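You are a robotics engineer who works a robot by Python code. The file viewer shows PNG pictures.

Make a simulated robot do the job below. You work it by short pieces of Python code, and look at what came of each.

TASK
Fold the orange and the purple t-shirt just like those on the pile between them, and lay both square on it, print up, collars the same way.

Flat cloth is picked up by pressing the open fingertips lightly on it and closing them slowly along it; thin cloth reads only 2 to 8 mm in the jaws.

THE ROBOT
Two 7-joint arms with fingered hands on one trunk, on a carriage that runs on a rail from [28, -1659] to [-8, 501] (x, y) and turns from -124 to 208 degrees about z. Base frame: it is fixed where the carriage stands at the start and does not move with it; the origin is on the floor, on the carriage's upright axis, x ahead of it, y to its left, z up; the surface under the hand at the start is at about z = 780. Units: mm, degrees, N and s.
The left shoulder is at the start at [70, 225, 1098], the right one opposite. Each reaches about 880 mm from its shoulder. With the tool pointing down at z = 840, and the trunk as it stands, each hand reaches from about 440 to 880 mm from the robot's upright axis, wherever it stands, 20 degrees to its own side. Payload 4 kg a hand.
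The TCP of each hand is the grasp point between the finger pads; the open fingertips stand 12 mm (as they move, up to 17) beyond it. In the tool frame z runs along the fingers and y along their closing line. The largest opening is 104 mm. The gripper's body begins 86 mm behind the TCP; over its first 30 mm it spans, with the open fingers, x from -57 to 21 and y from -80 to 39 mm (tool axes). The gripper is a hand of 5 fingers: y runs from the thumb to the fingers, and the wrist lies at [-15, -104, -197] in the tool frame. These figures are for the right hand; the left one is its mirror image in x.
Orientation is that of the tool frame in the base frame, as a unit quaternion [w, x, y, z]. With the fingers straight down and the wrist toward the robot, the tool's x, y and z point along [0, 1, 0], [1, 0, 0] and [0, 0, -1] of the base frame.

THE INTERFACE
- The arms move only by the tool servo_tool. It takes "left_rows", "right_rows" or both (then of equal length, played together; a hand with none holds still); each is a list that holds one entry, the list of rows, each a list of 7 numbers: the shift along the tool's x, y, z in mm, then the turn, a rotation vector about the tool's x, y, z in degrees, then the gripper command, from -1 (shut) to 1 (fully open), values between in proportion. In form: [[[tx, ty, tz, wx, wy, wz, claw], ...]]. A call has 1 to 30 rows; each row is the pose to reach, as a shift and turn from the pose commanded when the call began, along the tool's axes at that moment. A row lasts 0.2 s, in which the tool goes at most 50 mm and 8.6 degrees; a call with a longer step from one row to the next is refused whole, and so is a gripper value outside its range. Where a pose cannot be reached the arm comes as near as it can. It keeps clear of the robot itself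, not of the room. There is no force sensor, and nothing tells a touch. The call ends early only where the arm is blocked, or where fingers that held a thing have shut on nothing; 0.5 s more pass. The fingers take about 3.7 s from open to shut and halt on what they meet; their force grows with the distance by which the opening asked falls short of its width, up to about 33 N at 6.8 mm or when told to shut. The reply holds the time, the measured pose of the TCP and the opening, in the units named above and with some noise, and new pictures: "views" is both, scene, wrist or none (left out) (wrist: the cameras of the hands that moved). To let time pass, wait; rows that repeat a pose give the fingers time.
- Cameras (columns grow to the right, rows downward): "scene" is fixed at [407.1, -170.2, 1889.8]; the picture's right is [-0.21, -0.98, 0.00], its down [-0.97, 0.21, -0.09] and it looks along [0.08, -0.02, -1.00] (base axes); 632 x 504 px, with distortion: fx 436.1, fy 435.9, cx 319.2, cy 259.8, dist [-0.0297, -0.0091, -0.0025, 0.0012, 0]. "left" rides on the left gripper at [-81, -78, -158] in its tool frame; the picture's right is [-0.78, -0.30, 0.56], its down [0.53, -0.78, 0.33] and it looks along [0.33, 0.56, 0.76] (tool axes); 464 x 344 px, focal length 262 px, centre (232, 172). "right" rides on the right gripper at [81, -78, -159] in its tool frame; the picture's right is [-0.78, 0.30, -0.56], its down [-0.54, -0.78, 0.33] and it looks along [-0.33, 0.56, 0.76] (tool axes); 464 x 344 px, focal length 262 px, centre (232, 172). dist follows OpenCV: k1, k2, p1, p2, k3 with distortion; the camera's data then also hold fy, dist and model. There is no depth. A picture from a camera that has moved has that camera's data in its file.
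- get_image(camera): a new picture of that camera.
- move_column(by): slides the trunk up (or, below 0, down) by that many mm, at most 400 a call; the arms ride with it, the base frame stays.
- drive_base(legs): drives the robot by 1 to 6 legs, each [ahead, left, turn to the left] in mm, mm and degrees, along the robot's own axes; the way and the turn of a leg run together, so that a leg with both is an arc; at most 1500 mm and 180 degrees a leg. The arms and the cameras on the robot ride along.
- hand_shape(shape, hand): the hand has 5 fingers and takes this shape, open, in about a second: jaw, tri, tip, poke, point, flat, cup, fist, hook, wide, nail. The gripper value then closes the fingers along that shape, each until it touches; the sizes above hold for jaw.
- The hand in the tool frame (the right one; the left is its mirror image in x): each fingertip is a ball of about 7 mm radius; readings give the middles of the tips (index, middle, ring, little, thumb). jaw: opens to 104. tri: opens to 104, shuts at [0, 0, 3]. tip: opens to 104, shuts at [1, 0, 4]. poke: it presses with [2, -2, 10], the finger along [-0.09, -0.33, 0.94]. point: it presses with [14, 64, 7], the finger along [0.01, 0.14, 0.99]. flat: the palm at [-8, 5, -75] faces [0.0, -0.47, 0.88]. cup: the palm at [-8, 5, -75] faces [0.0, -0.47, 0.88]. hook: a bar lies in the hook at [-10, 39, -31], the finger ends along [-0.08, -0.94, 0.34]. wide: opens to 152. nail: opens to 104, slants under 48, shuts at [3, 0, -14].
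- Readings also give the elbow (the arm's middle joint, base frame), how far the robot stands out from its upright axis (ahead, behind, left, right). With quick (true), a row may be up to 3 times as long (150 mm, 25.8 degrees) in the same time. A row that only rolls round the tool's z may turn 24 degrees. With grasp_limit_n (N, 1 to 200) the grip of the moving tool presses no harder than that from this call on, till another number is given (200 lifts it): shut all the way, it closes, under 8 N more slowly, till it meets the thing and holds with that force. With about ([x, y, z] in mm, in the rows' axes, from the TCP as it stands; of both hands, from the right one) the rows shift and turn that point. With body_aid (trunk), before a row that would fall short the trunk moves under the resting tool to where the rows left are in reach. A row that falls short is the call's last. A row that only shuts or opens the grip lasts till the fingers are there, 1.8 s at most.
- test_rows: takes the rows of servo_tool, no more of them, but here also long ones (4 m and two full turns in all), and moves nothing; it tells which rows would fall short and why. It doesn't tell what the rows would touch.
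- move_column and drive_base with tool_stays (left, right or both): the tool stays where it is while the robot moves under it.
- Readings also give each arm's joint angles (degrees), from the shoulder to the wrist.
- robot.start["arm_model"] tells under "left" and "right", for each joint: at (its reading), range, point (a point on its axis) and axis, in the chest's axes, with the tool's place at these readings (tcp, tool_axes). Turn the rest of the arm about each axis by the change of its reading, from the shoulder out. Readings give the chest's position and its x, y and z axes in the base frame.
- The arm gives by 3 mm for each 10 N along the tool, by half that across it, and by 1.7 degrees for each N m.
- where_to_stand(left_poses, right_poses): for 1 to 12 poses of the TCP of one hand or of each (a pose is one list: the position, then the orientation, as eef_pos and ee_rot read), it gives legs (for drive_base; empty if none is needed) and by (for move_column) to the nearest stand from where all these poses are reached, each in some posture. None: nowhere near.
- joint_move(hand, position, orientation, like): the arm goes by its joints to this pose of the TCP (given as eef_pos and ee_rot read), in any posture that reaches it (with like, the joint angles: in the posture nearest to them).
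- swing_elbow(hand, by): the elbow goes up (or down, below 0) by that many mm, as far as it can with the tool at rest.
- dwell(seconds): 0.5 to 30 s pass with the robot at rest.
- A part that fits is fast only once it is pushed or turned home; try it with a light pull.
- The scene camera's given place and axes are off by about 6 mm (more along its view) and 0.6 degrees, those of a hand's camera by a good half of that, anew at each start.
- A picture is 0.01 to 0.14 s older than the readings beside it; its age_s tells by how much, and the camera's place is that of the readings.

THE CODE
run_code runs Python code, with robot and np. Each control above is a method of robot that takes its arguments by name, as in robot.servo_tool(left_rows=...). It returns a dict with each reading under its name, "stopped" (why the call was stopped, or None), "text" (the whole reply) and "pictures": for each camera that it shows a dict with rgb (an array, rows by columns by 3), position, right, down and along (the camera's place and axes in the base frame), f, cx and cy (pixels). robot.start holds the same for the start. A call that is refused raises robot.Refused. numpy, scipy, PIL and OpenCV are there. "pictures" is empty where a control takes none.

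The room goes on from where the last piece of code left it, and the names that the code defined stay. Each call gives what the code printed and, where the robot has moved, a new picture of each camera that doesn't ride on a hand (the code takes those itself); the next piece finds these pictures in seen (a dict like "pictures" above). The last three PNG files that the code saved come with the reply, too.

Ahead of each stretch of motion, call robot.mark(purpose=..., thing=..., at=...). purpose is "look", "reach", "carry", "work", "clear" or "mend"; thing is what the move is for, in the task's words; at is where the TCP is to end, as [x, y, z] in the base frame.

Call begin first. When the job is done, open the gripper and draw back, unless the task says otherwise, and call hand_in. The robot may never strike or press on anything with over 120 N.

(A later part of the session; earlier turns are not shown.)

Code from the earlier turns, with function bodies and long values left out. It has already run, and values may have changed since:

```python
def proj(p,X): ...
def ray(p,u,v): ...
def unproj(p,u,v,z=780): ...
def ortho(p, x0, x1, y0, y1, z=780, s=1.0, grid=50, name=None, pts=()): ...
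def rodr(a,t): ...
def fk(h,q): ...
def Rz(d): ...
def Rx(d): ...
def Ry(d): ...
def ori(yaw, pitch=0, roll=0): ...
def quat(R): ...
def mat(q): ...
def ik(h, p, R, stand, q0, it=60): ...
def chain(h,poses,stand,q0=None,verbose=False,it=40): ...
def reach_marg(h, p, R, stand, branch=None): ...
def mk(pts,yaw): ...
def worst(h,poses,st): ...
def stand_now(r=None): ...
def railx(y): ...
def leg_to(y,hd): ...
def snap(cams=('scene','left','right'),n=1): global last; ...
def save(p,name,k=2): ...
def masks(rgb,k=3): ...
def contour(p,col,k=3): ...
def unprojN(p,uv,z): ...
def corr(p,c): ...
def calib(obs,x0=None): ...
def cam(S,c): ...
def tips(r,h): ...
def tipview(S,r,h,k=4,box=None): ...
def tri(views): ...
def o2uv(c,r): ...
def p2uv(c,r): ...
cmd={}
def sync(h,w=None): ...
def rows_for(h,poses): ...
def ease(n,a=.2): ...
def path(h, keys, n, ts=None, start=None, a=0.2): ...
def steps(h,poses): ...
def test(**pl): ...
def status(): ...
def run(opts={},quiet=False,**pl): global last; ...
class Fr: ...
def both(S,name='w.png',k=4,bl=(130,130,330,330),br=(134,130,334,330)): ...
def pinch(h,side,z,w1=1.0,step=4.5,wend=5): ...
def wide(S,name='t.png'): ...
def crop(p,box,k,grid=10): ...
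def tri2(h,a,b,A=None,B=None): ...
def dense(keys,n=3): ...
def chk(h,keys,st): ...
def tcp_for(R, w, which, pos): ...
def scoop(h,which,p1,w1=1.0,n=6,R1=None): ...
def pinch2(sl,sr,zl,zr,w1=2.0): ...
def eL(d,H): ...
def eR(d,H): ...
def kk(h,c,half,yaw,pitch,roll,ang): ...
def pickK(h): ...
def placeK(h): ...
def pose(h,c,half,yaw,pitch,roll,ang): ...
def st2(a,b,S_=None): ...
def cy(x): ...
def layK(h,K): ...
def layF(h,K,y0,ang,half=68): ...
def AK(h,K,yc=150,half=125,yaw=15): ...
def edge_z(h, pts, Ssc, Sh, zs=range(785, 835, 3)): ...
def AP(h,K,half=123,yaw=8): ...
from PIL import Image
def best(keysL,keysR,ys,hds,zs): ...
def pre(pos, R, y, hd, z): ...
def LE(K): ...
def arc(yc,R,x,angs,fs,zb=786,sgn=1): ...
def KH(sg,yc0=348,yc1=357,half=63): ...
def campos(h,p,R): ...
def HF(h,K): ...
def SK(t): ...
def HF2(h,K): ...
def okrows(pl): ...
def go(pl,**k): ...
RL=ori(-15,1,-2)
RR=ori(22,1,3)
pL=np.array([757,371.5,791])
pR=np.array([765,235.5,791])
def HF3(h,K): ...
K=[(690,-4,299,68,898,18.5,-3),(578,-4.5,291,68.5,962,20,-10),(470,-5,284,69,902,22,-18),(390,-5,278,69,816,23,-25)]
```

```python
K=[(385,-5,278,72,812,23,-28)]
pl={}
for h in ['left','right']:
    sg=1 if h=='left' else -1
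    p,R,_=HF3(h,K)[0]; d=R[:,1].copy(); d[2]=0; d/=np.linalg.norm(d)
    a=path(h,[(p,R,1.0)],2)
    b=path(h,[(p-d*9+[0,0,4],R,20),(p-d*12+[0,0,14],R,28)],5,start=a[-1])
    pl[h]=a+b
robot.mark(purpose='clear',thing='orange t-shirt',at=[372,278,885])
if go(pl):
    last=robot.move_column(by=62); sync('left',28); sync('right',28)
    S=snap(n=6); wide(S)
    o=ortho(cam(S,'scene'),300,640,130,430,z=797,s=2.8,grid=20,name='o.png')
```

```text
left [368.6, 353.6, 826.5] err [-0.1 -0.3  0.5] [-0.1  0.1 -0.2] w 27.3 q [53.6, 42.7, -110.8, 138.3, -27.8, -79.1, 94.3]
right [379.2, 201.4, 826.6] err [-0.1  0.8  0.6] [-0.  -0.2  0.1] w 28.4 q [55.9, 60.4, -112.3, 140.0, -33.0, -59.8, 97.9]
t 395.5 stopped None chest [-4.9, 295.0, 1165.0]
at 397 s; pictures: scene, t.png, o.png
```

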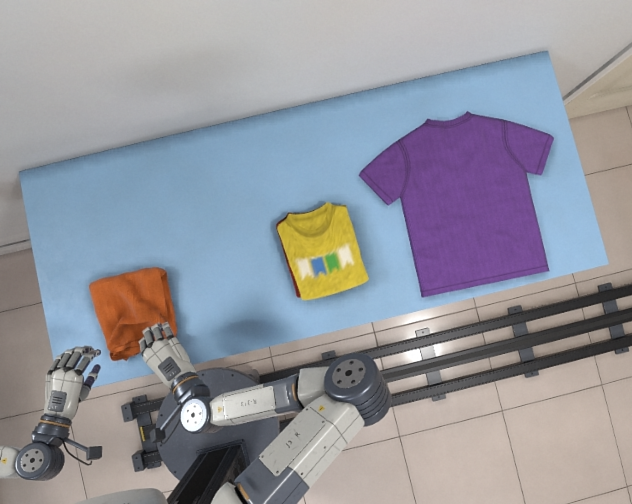

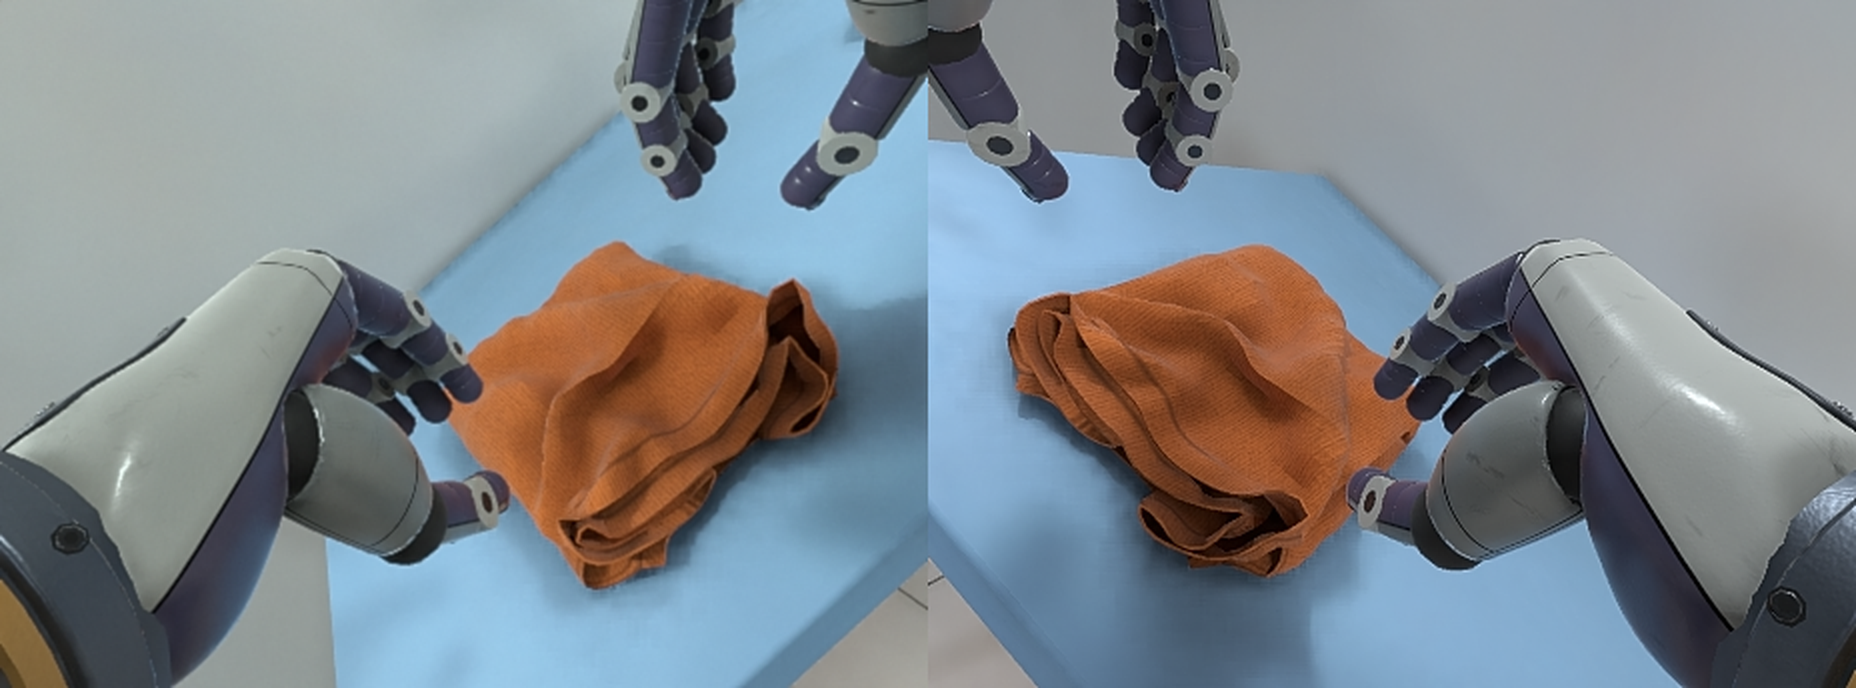

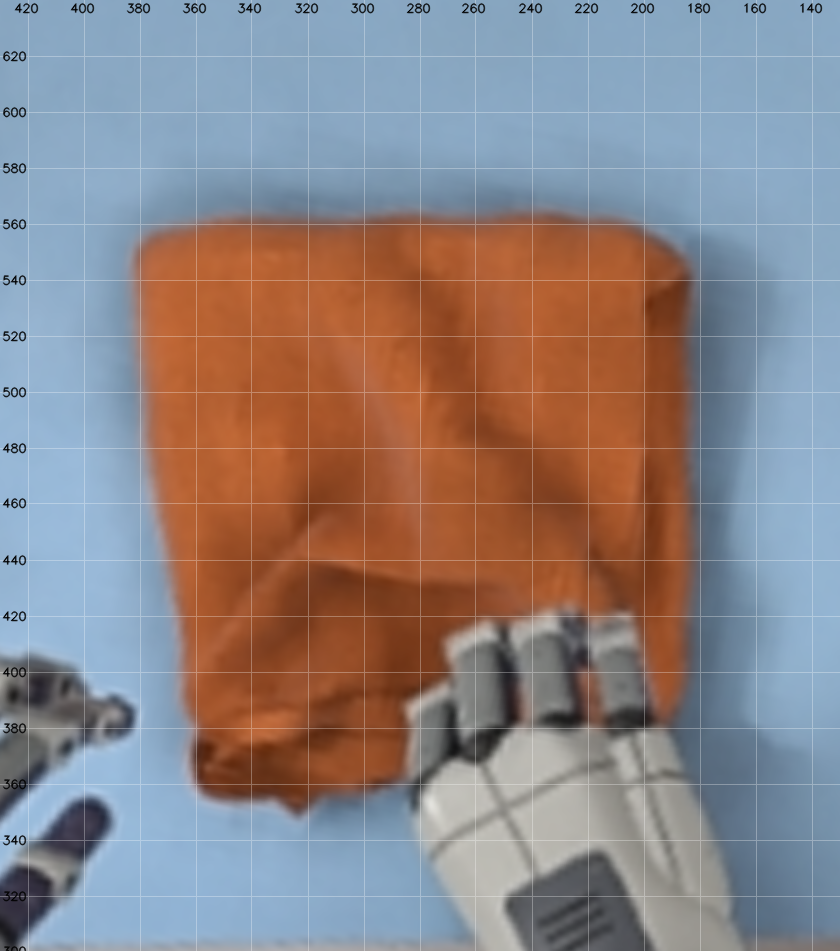

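```python
S=snap(n=8)
cl,cr,cs=cam(S,'left'),cam(S,'right'),cam(S,'scene')
Image.fromarray(crop(S['left'],(220,110,430,305),5)).save('a.png')
Image.fromarray(crop(S['right'],(30,110,250,300),5)).save('b.png')
```

```text
at 397 s; pictures: a.png, b.png
```

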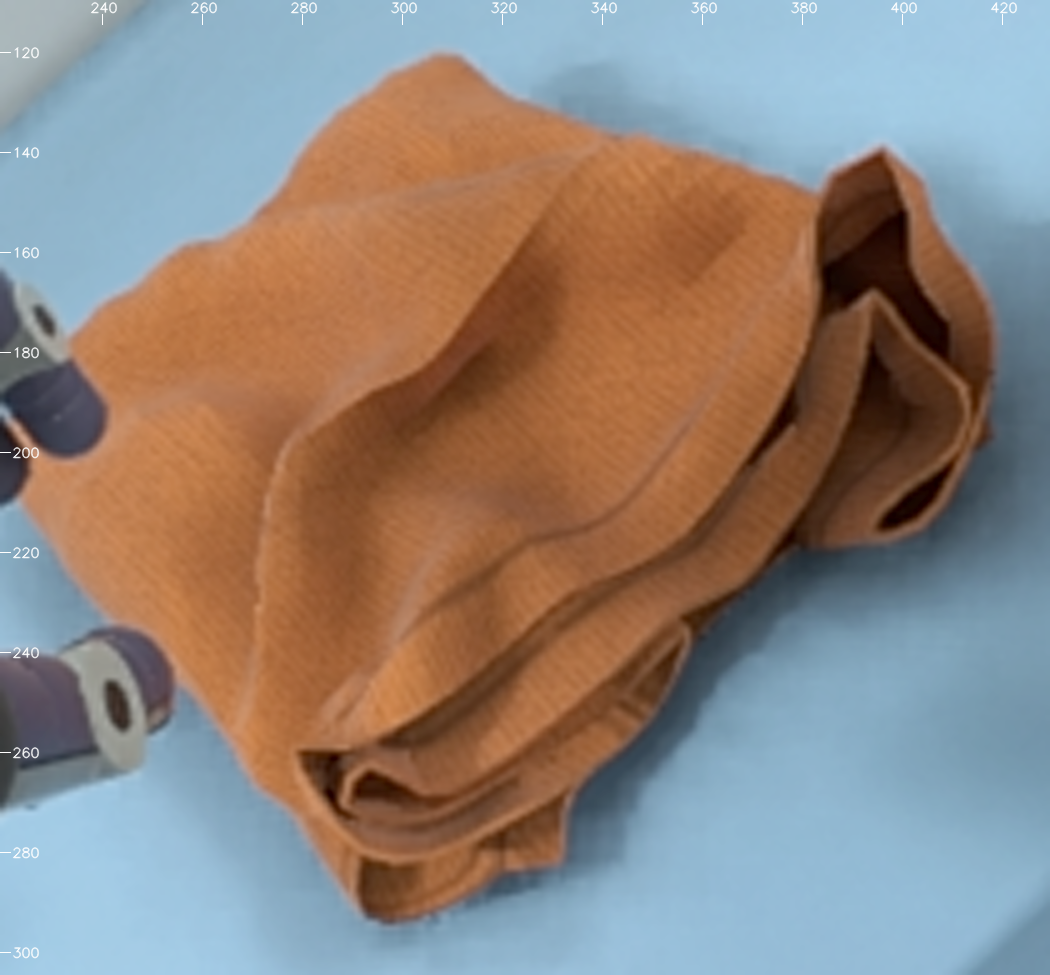

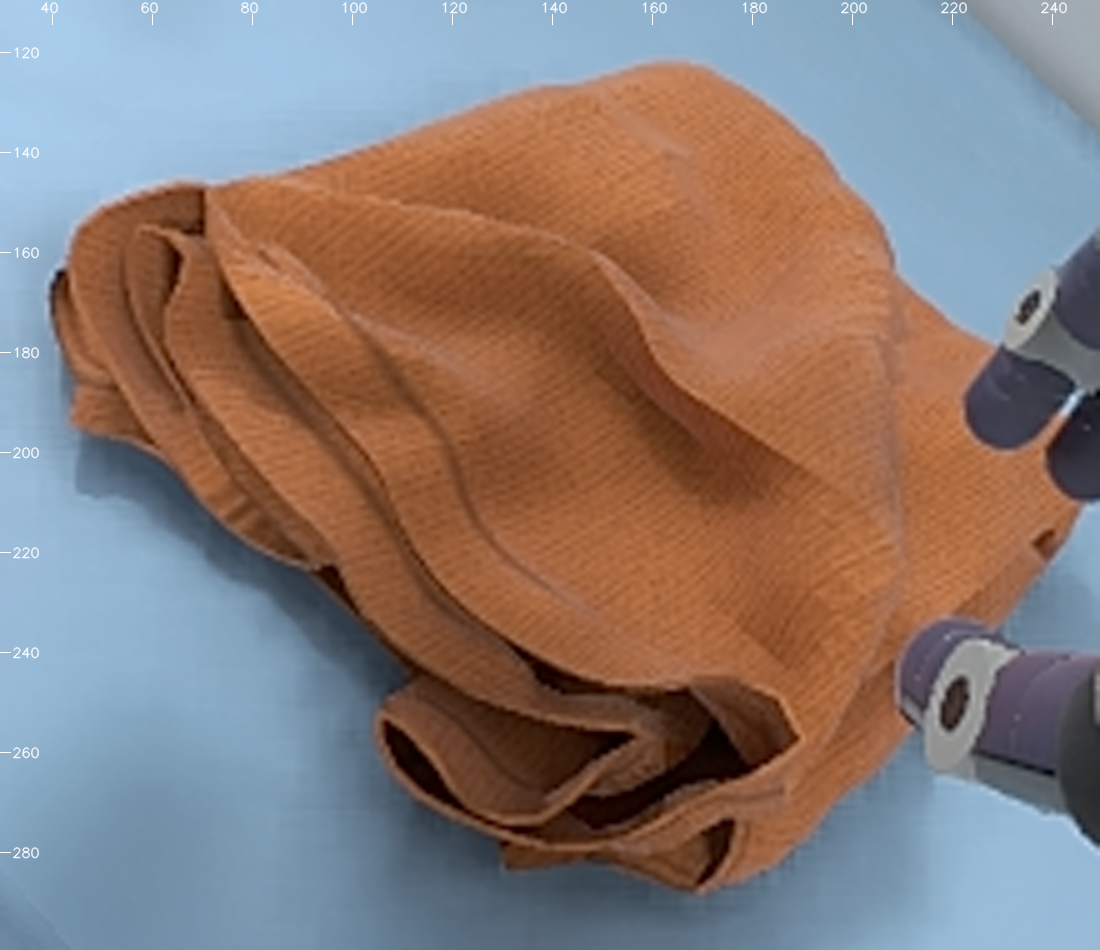

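```python
for nm,a,b in [('L shoulder',(292,292),(40,168)),('L collar',(332,282),(44,195)),('R collar',(418,197),(130,283)),('L hem top',(279,260),(71,147)),('L inner',(292,264),(62,155)),('R hem top',(396,139),(190,258)),('R inner',(394,169),(158,256)),('R flap end',(396,216),(106,254)),('L flap end',(357,236),(96,223)),('ridge',(302,184),(168,190))]:
    print(nm,st2(a,b))
print('R shoulder',[np.round(unproj(cr,170,287,z)) for z in (783,790,797)])
print(np.round(unproj(cl,305,291,785)),np.round(unproj(cl,320,284,785)),np.round(unproj(cr,150,281,785)),np.round(unproj(cr,185,280,787)))
```

```text
L shoulder (array([367.5, 362.1, 782.1]), np.float64(5.3))
L collar (array([347.7, 328.3, 787.1]), np.float64(0.9))
R collar (array([354.8, 223.2, 785.8]), np.float64(2.4))
L hem top (array([377.2, 351.1, 816.1]), np.float64(0.4))
L inner (array([363.9, 343.8, 816.1]), np.float64(0.1))
R hem top (array([379.3, 202.4, 829. ]), np.float64(1.8))
R inner (array([369.3, 222.4, 814.3]), np.float64(1.7))
R flap end (array([347.8, 252.4, 796.6]), np.float64(0.8))
L flap end (array([365.6, 283.9, 787.6]), np.float64(0.7))
ridge (array([457.4, 277.5, 800.1]), np.float64(1.9))
R shoulder [array([382., 197., 783.]), array([376., 197., 790.]), array([371., 197., 797.])]
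[360. 352. 785.] [356. 337. 785.] [369. 213. 785.] [397. 191. 787.]
at 397 s; pictures: none, as the robot has not moved
```

```python
w0=44
RL=ori(-18,-7,-2); RR=ori(26,-7,3)
pL=tcp_for(RL,w0,'thumb',(350,351.5,786.3)); pR=tcp_for(RR,w0,'thumb',(361,203,786.3))
print(pL,pR,campos('left',pL,RL),campos('right',pR,RR))
robot.mark(purpose='reach',thing='orange t-shirt',at=[float(v) for v in pL])
if go({'left':path('left',[(pL+[-4,0,42],RL,w0),(pL,RL,w0)],8),'right':path('right',[(pR+[-4,0,42],RR,w0),(pR,RR,w0)],8)}):
    print(np.round(tips(last,'left'))); print(np.round(tips(last,'right')))
    S=snap(n=2); wide(S)
```

```text
[377.02839376 342.83903767 793.10761797] [386.5854815  215.28671714 793.10512443] [261.405811   301.10677142 943.63032826] [267.37718428 237.91288536 944.90989507]
left [376.7, 342.8, 796.0] err [-0.3 -0.   2.9] [-0.  -0.6  0. ] w 43.8 q [55.1, 35.3, -108.0, 124.1, -2.0, -72.0, 91.6]
right [386.1, 214.8, 795.6] err [-0.5 -0.5  2.5] [ 0.  -0.3 -0.1] w 44.4 q [60.2, 48.0, -113.0, 126.6, -3.9, -58.0, 91.0]
t 399.2 stopped None chest [-6.2, 295.1, 1227.6]
[[403. 328. 796.]
 [408. 344. 795.]
 [413. 360. 799.]
 [419. 375. 811.]
 [349. 352. 789.]]
[[409. 234. 796.]
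 [417. 219. 795.]
 [424. 202. 798.]
 [432. 189. 809.]
 [360. 202. 788.]]
at 402 s; pictures: scene, t.png
```

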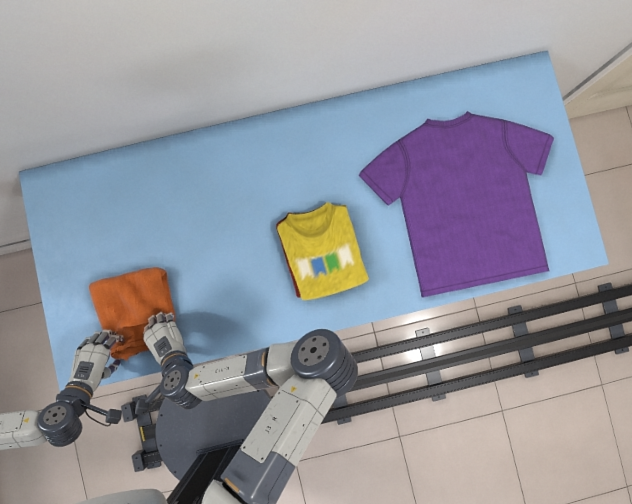

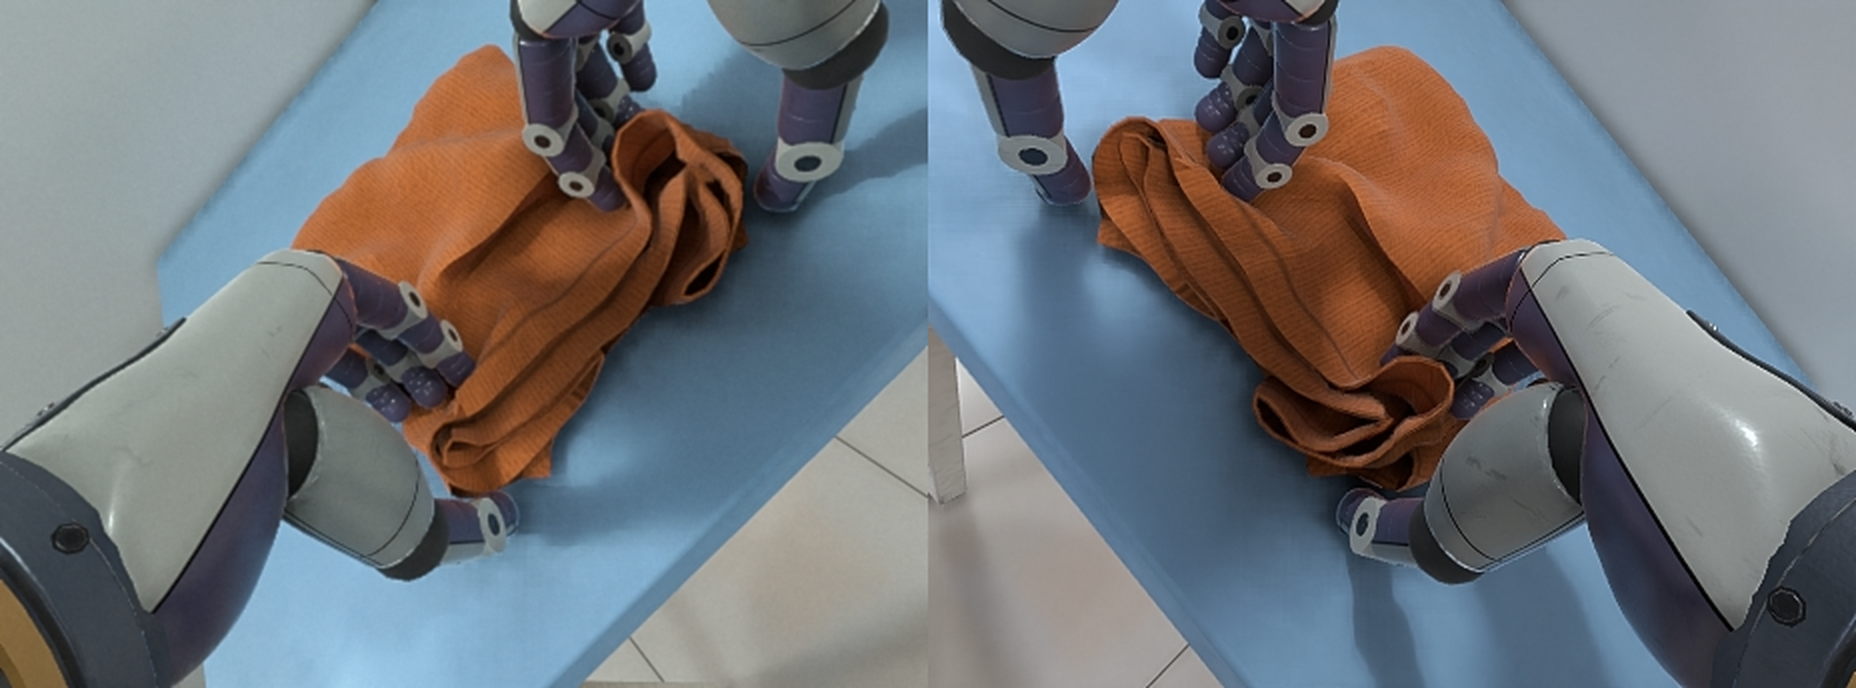

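```python
def Qclose(h,yaw,roll,adv,w0,n=9,zt=785.8,dz=7.0,w1=1.0,wst=11):
    p,R,w=cmd[h]; t0=p+R@np.array([0,-(w+14)/2,3.3]); d=np.array([np.cos(np.radians(yaw)),np.sin(np.radians(yaw)),0]); out=[]
    for t in np.arange(1,n+1)/n:
        ww=w0+(w1-w0)*t; we=max(ww,wst); f=(w0-we)/(w0-wst)
        pit=-np.degrees(np.arctan((dz+1.5*(1-f))/(we+14))); Rr=ori(yaw,pit,roll)
        q=t0+d*adv*f; q[2]=zt
        out.append((tcp_for(Rr,we,'thumb',q),Rr,ww))
    return out+[out[-1]]
robot.mark(purpose='work',thing='orange t-shirt',at=[385,280,840])
if go({'left':Qclose('left',-18,-2,17,44),'right':Qclose('right',26,3,17,44)}):
    S=snap(('left','right'),n=1); wide(S,'a.png')
    go({h:path(h,[(cmd[h][0]+[14,1,48],ori(-18 if h=='left' else 26,-10,-2 if h=='left' else 3),None)],4) for h in ['left','right']})
    S=snap(n=3); wide(S)
```

```text
left [377.3, 342.3, 795.1] err [ 0.5 -0.6  2.8] [-0.2 -0.5  0.1] w 11.2 q [50.6, 36.6, -109.6, 124.0, -17.0, -72.4, 95.7]
right [386.3, 215.4, 794.2] err [-0.1  0.2  1.9] [ 0.1 -0.2 -0.1] w 14.3 q [54.4, 49.6, -113.1, 126.2, -20.6, -58.1, 97.5]
t 404.9 stopped None chest [-5.4, 295.1, 1227.7]
left [390.5, 344.0, 840.4] err [-0.3  0.1  0.1] [0.4 0.  0.2] w 8.6 q [59.0, 36.8, -105.4, 129.3, 1.2, -75.0, 89.8]
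right [400.6, 215.7, 840.5] err [ 0.2 -0.5  0.2] [-0.  -0.1 -0.1] w 13.9 q [65.6, 50.2, -112.1, 131.7, -0.7, -59.4, 89.9]
t 406.4 stopped None chest [-4.8, 294.9, 1226.8]
at 407 s; pictures: scene, a.png, t.png
```

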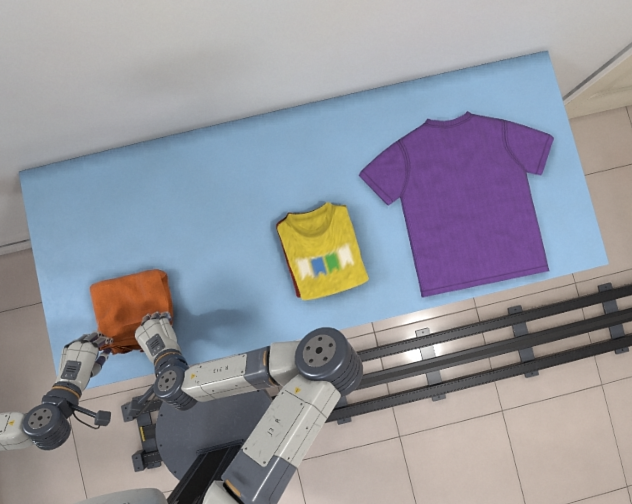

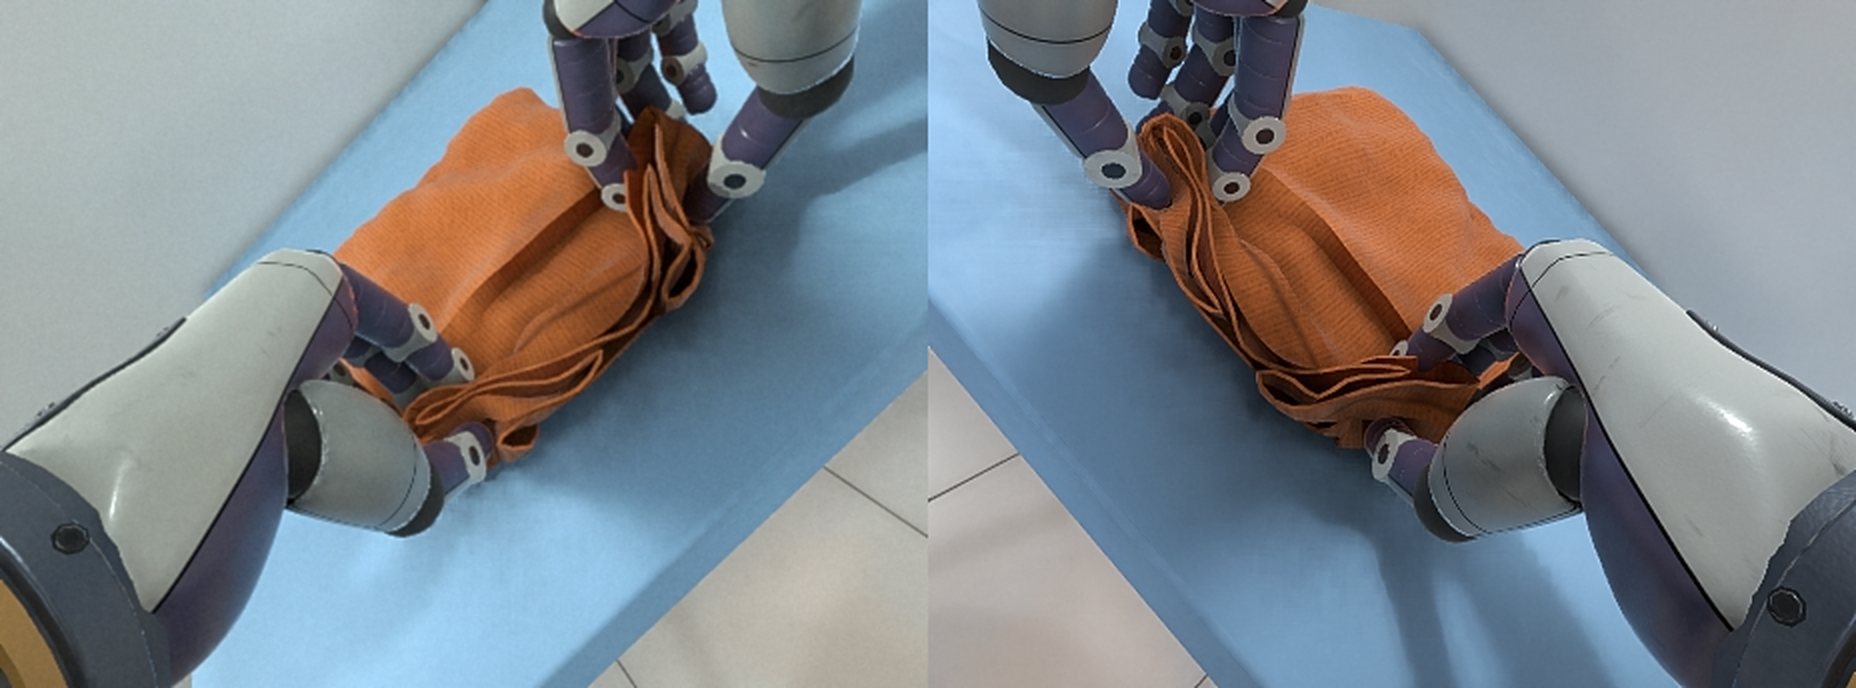

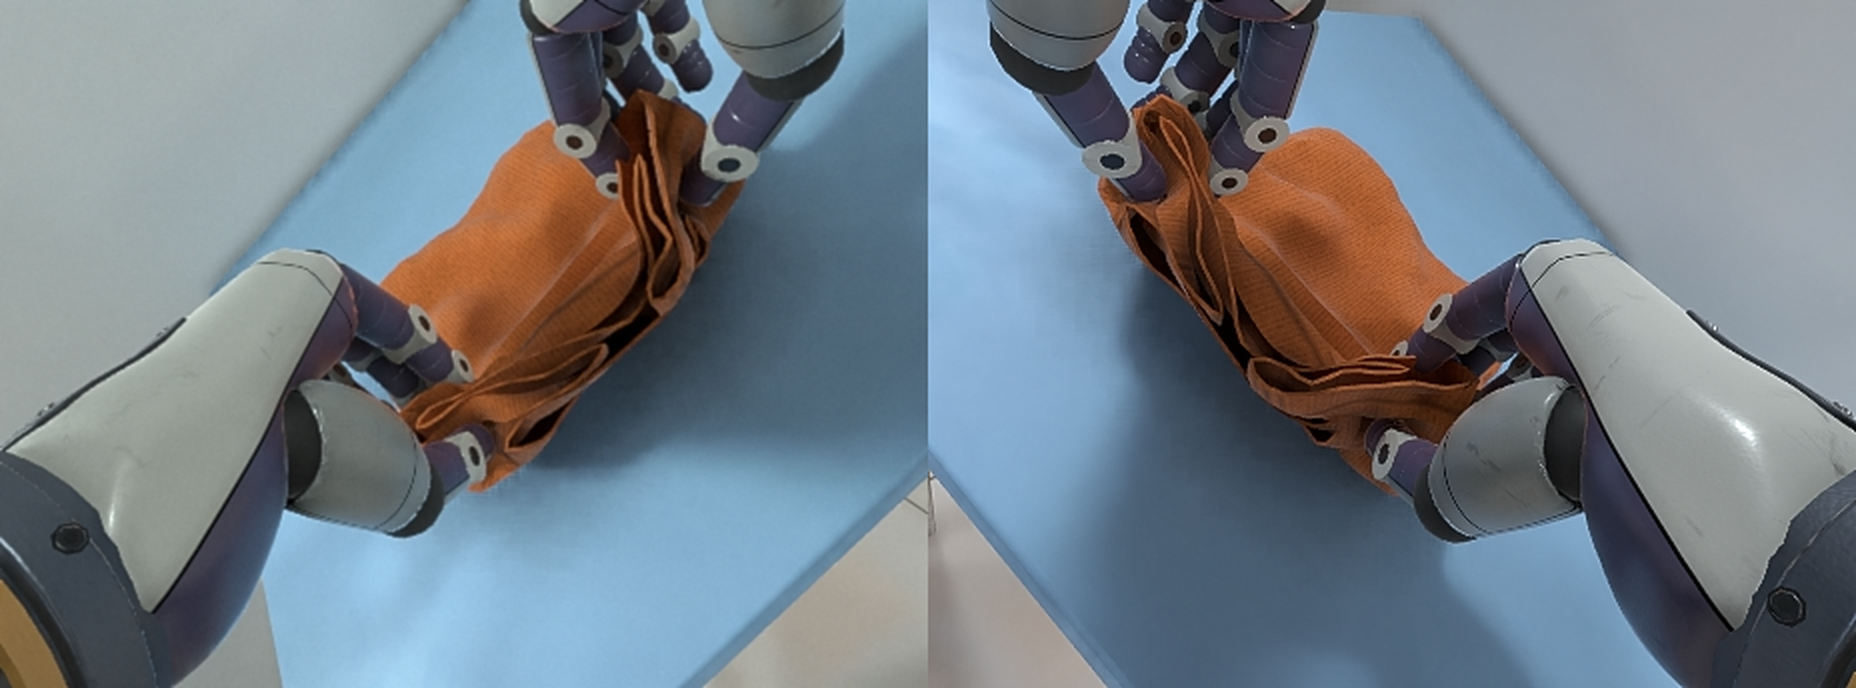

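```python
import inspect
status()
```

```text
left [390.5, 344.0, 840.4] err [-0.3  0.1  0.1] [0.4 0.  0.2] w 8.6 q [59.0, 36.8, -105.4, 129.3, 1.2, -75.0, 89.8]
right [400.6, 215.7, 840.5] err [ 0.2 -0.5  0.2] [-0.  -0.1 -0.1] w 13.9 q [65.6, 50.2, -112.1, 131.7, -0.7, -59.4, 89.9]
t 406.4 stopped None chest [-4.8, 294.9, 1226.8]
at 407 s; pictures: none, as the robot has not moved
```

```python
S=snap(n=2)
wide(S,'t.png')
Image.fromarray(S['scene']['rgb']).resize((1264,1008),Image.LANCZOS).save('s.png')
ortho(cam(S,'scene'),280,700,100,480,z=800,s=2.5,name='o.png')
```

```text
at 407 s; pictures: t.png, s.png, o.png
```

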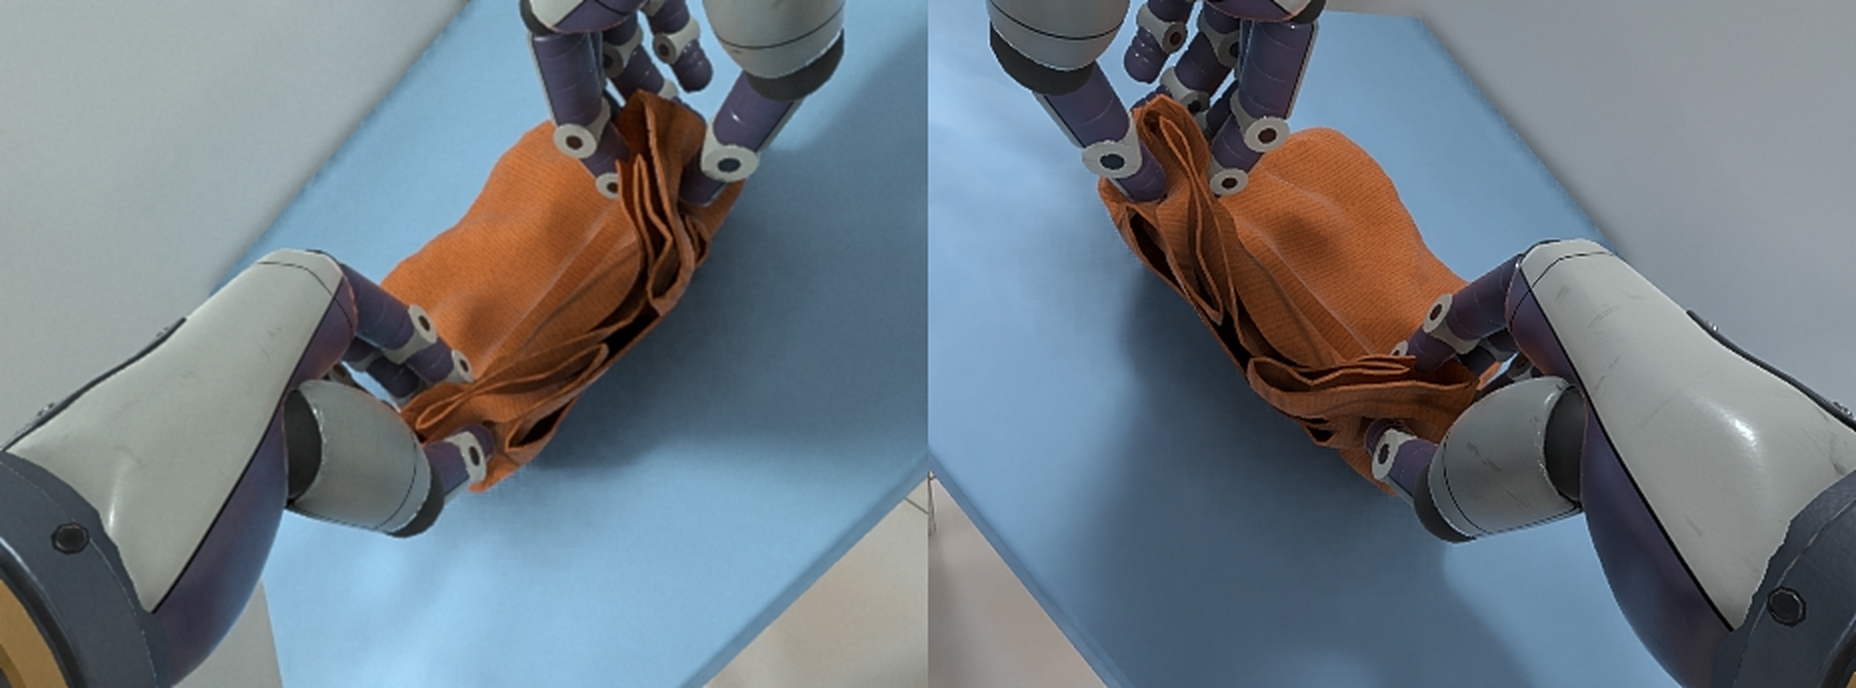

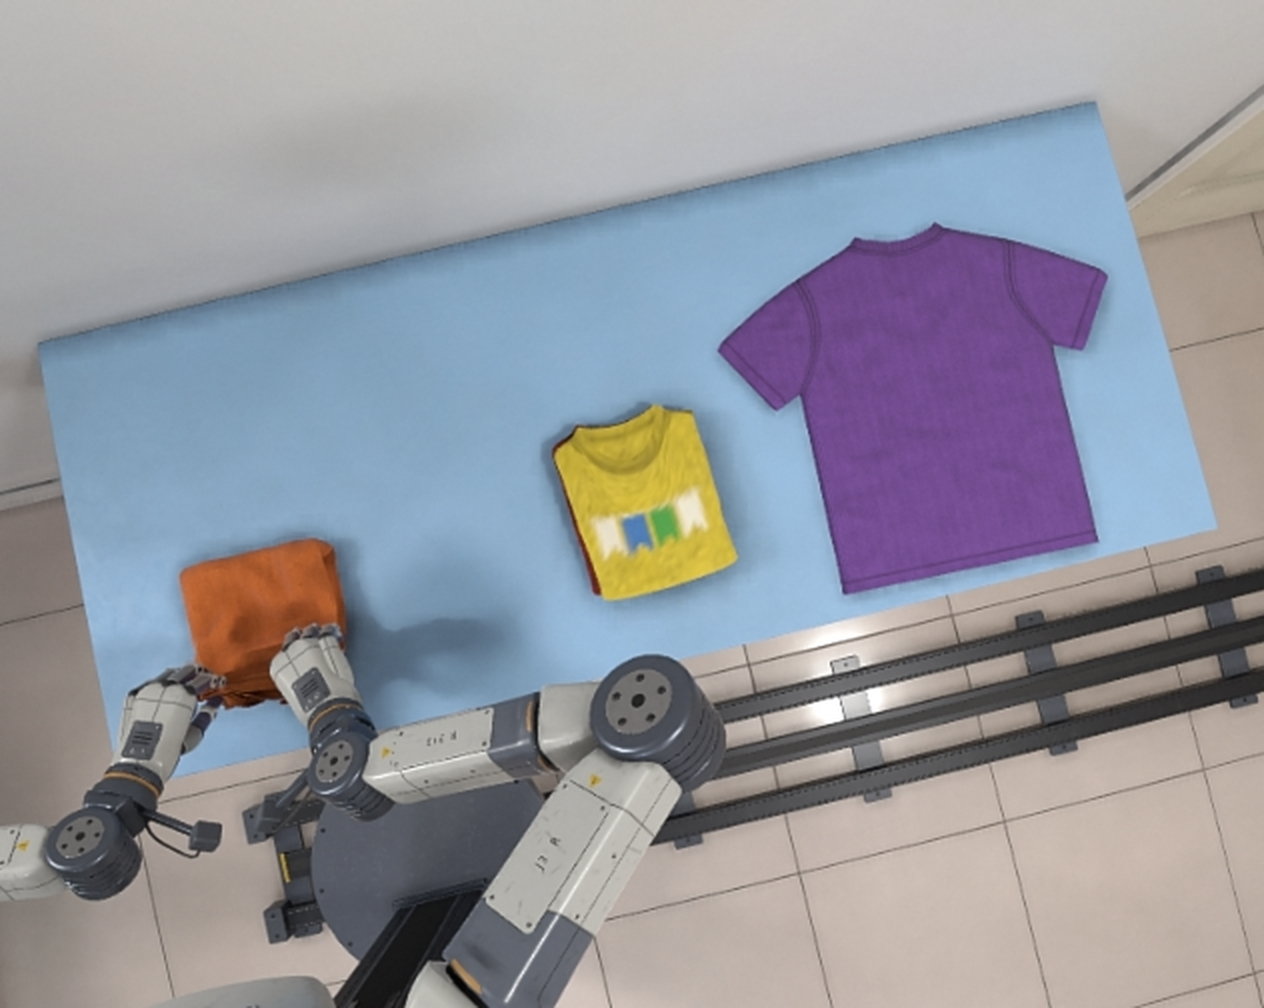

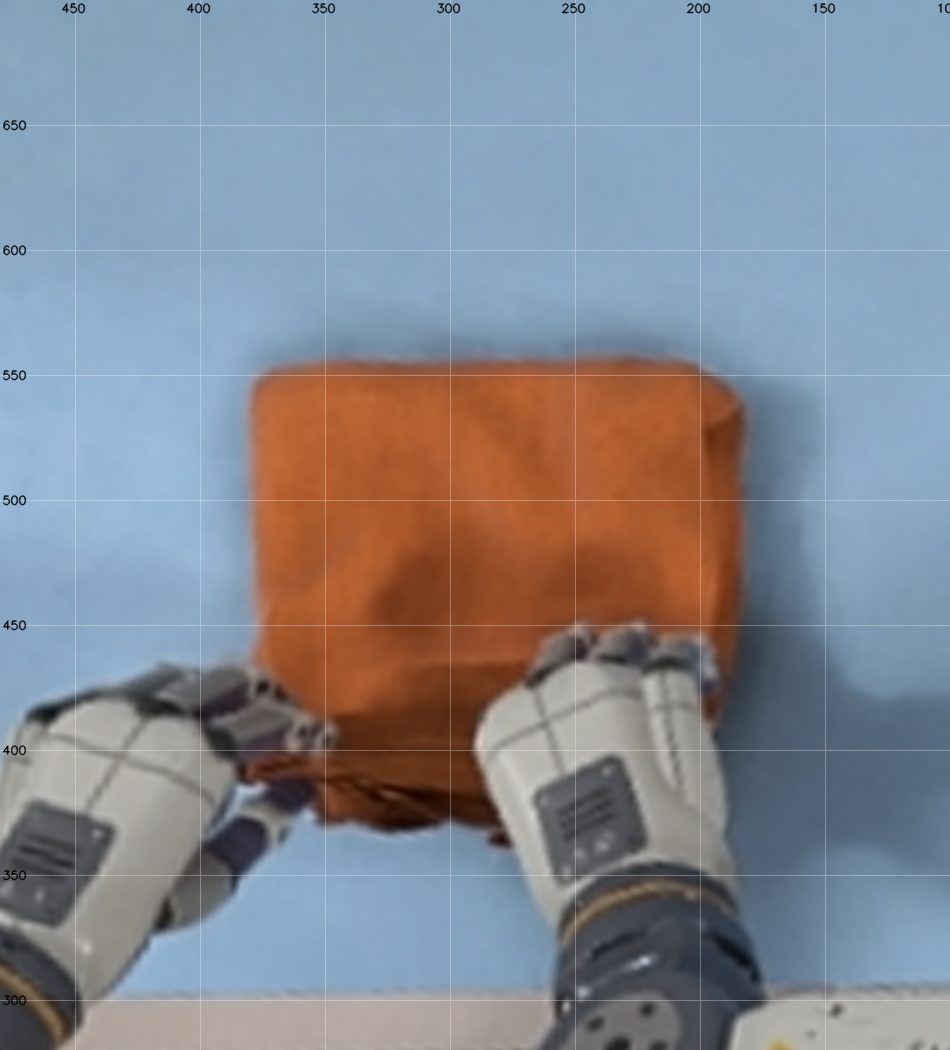

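```python
S=snap(('left','right'),n=4)
a=crop(S['left'],(180,30,400,260),4); b=crop(S['right'],(70,30,290,260),4)
Image.fromarray(np.hstack([a,b])).save('t.png')
print(tips(last,'left').round(0)); print(tips(last,'right').round(0))
```

```text
[[401. 334. 838.]
 [405. 352. 838.]
 [406. 369. 841.]
 [410. 383. 853.]
 [386. 343. 841.]]
[[410. 227. 840.]
 [417. 211. 839.]
 [423. 196. 840.]
 [428. 180. 852.]
 [397. 216. 841.]]
at 407 s; pictures: t.png
```

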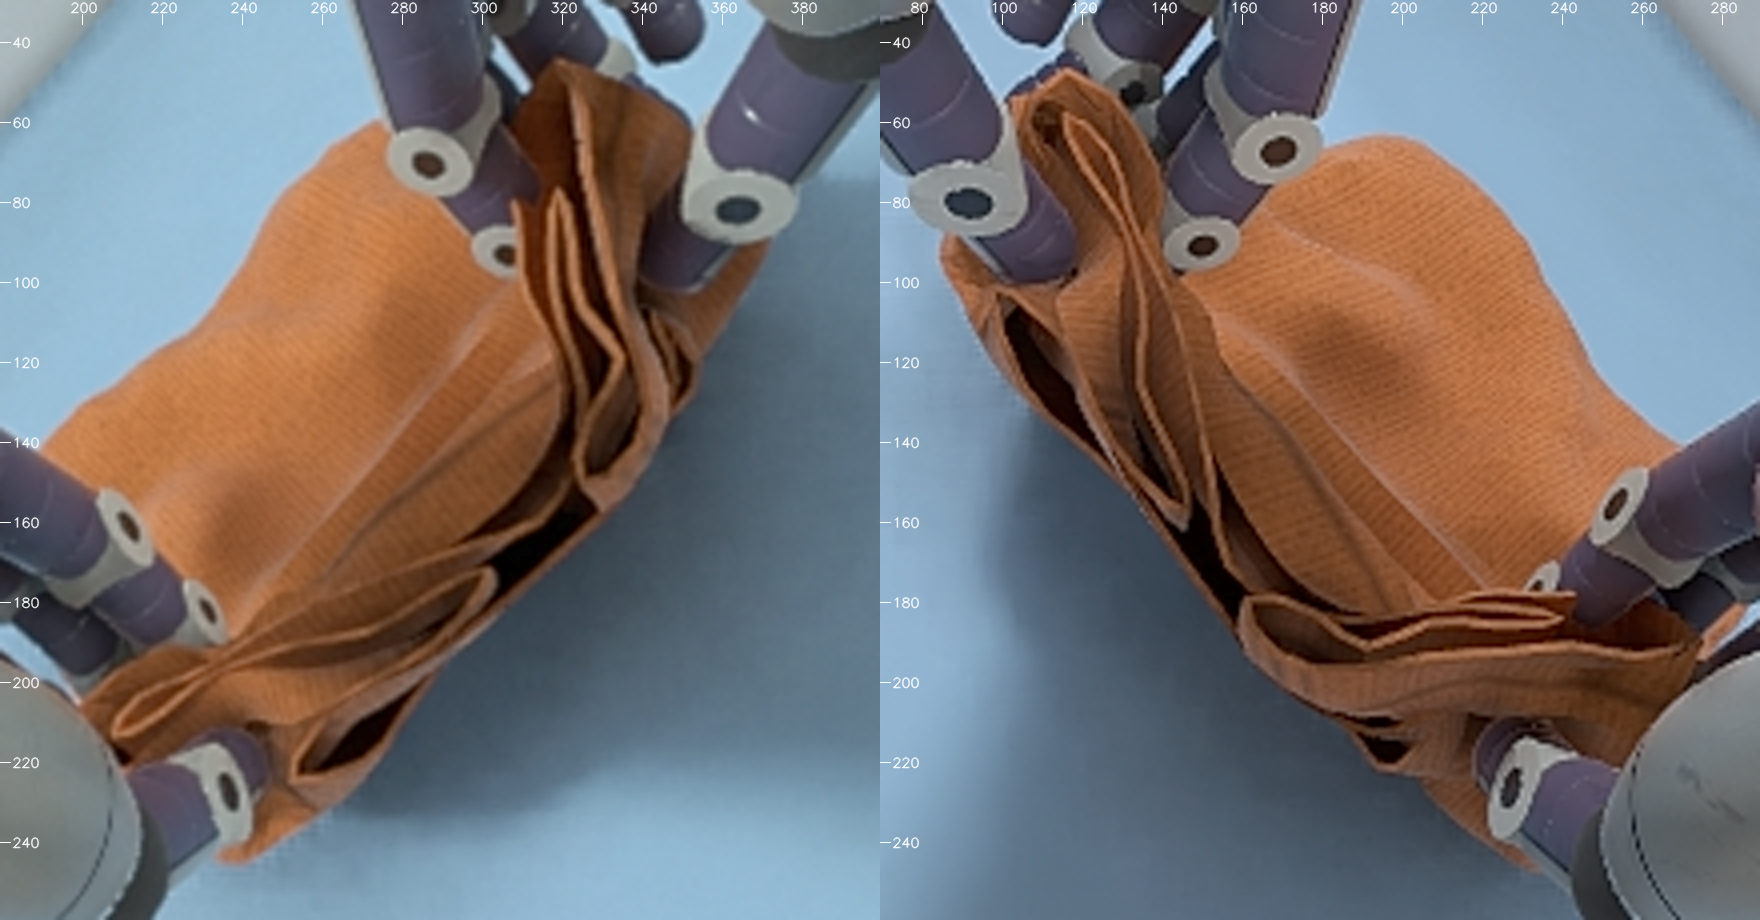

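```python
print(st2((235,243),(85,90)), st2((372,89),(233,246)), st2((254,222),(100,102)), st2((303,172),(146,161)), st2((328,156),(160,182)), st2((351,127),(194,221)), st2((260,232),(97,116)))
```

```text
(array([381.1, 356.9, 825.3]), np.float64(3.8)) (array([401.3, 195.3, 816.9]), np.float64(1.5)) (array([370.4, 331.5, 843.5]), np.float64(0.6)) (array([373.4, 283.3, 839. ]), np.float64(3.6)) (array([367.9, 265.2, 841.9]), np.float64(0.6)) (array([387.8, 230.9, 817.9]), np.float64(3.5)) (array([378.5, 337.7, 818.1]), np.float64(1.0))
at 407 s; pictures: none, as the robot has not moved
```

```python
robot.mark(purpose='carry',thing='folded orange t-shirt',at=[432,282,895])
pl={}
for h,(yw,rl) in dict(left=(-18,-2),right=(26,3)).items():
    p,R,w=cmd[h]
    pl[h]=path(h,[(p+np.array([36,2.5,55]),ori(yw,-10,rl),None)],7)
go(pl)
S=snap(n=2)
wide(S,'t.png')
ortho(cam(S,'scene'),280,700,100,480,z=800,s=2.0,name='o.png')
```

```text
left [426.8, 346.8, 896.3] err [-0.   0.4  1. ] [ 0.3 -0.   0.4] w 6.8 q [66.9, 38.1, -100.0, 130.7, 13.4, -74.4, 85.5]
right [436.1, 218.3, 895.5] err [-0.3 -0.4  0.2] [-0.  -0.1 -0.1] w 13.9 q [74.3, 51.1, -107.9, 132.8, 13.3, -58.3, 84.0]
t 408.4 stopped None chest [-4.8, 295.0, 1226.9]
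at 409 s; pictures: scene, t.png, o.png
```

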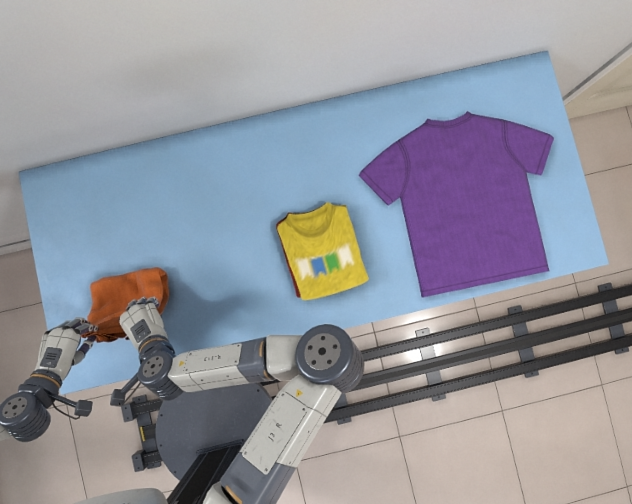

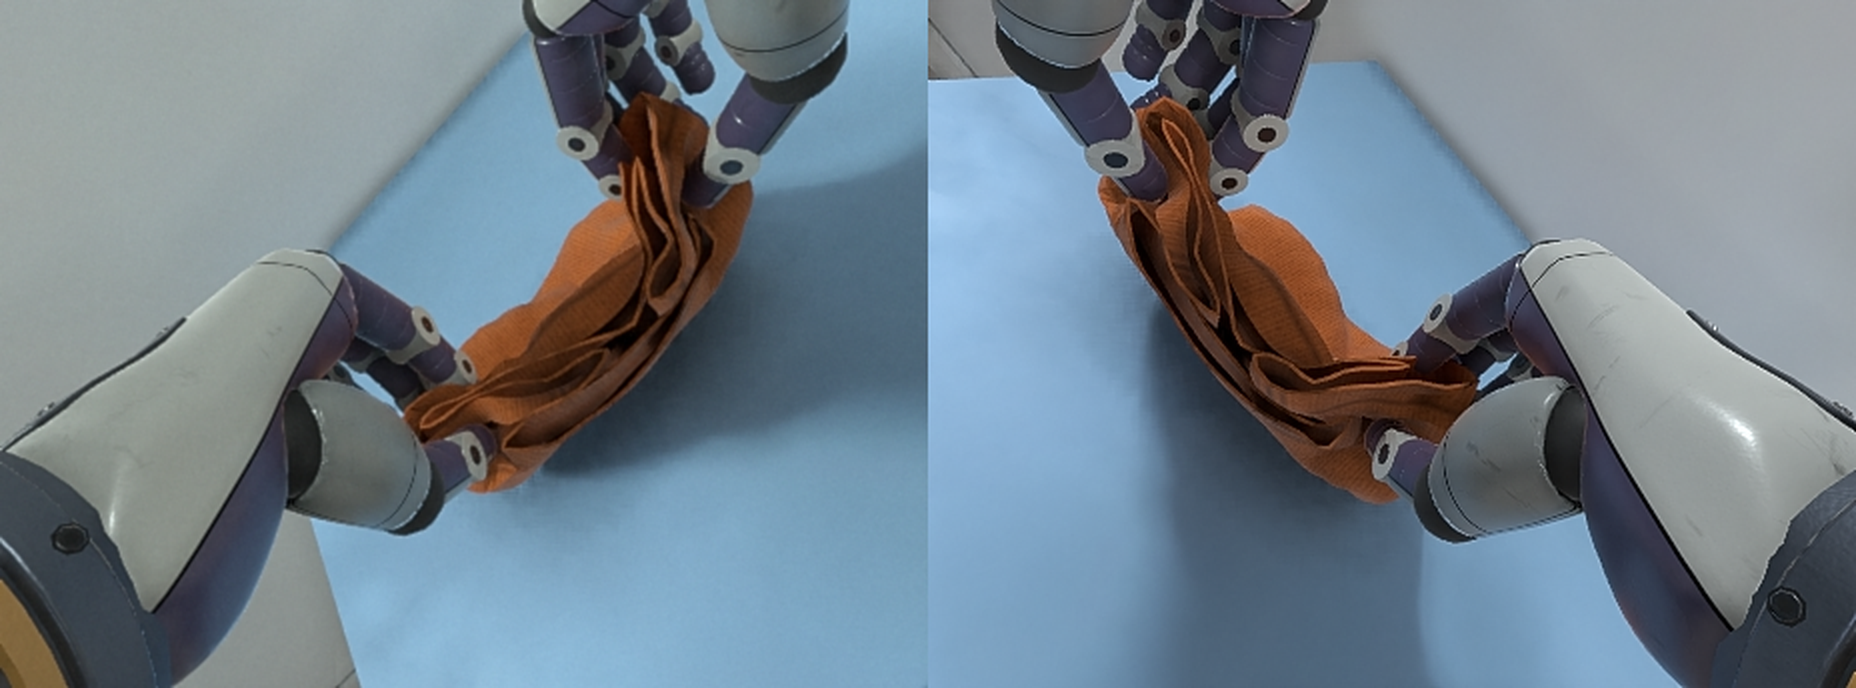

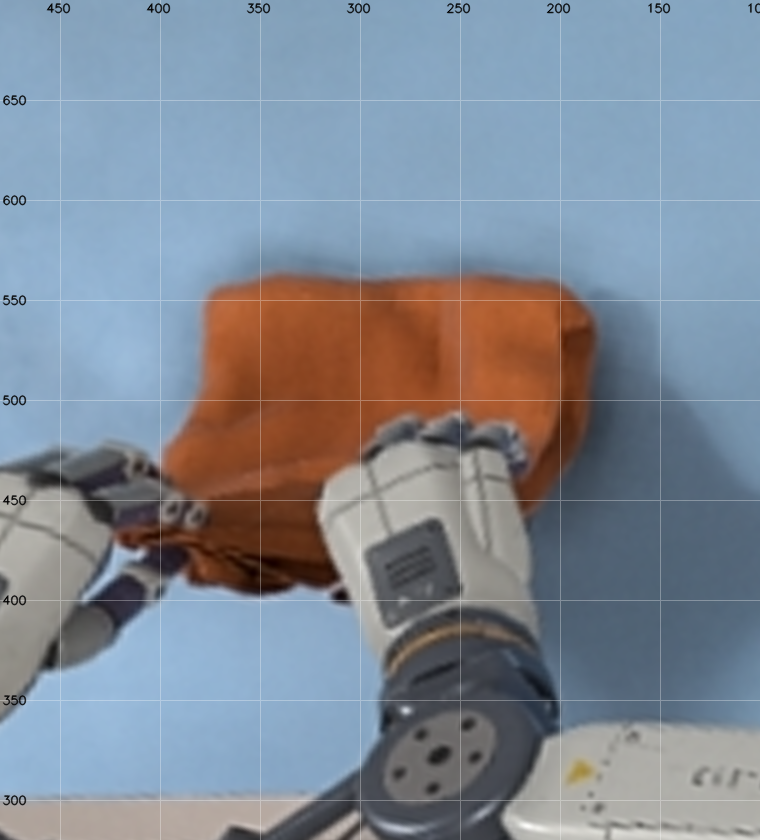

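```python
S=snap(('left','right'),n=4)
a=crop(S['left'],(180,30,400,260),4); b=crop(S['right'],(70,30,290,260),4)
Image.fromarray(np.hstack([a,b])).save('t.png')
print(tips(last,'left').round(0)); print(tips(last,'right').round(0))
```

```text
[[437. 336. 893.]
 [441. 354. 894.]
 [441. 371. 896.]
 [445. 386. 908.]
 [422. 346. 895.]]
[[445. 229. 895.]
 [453. 214. 894.]
 [458. 198. 895.]
 [463. 183. 907.]
 [432. 218. 896.]]
at 409 s; pictures: t.png
```

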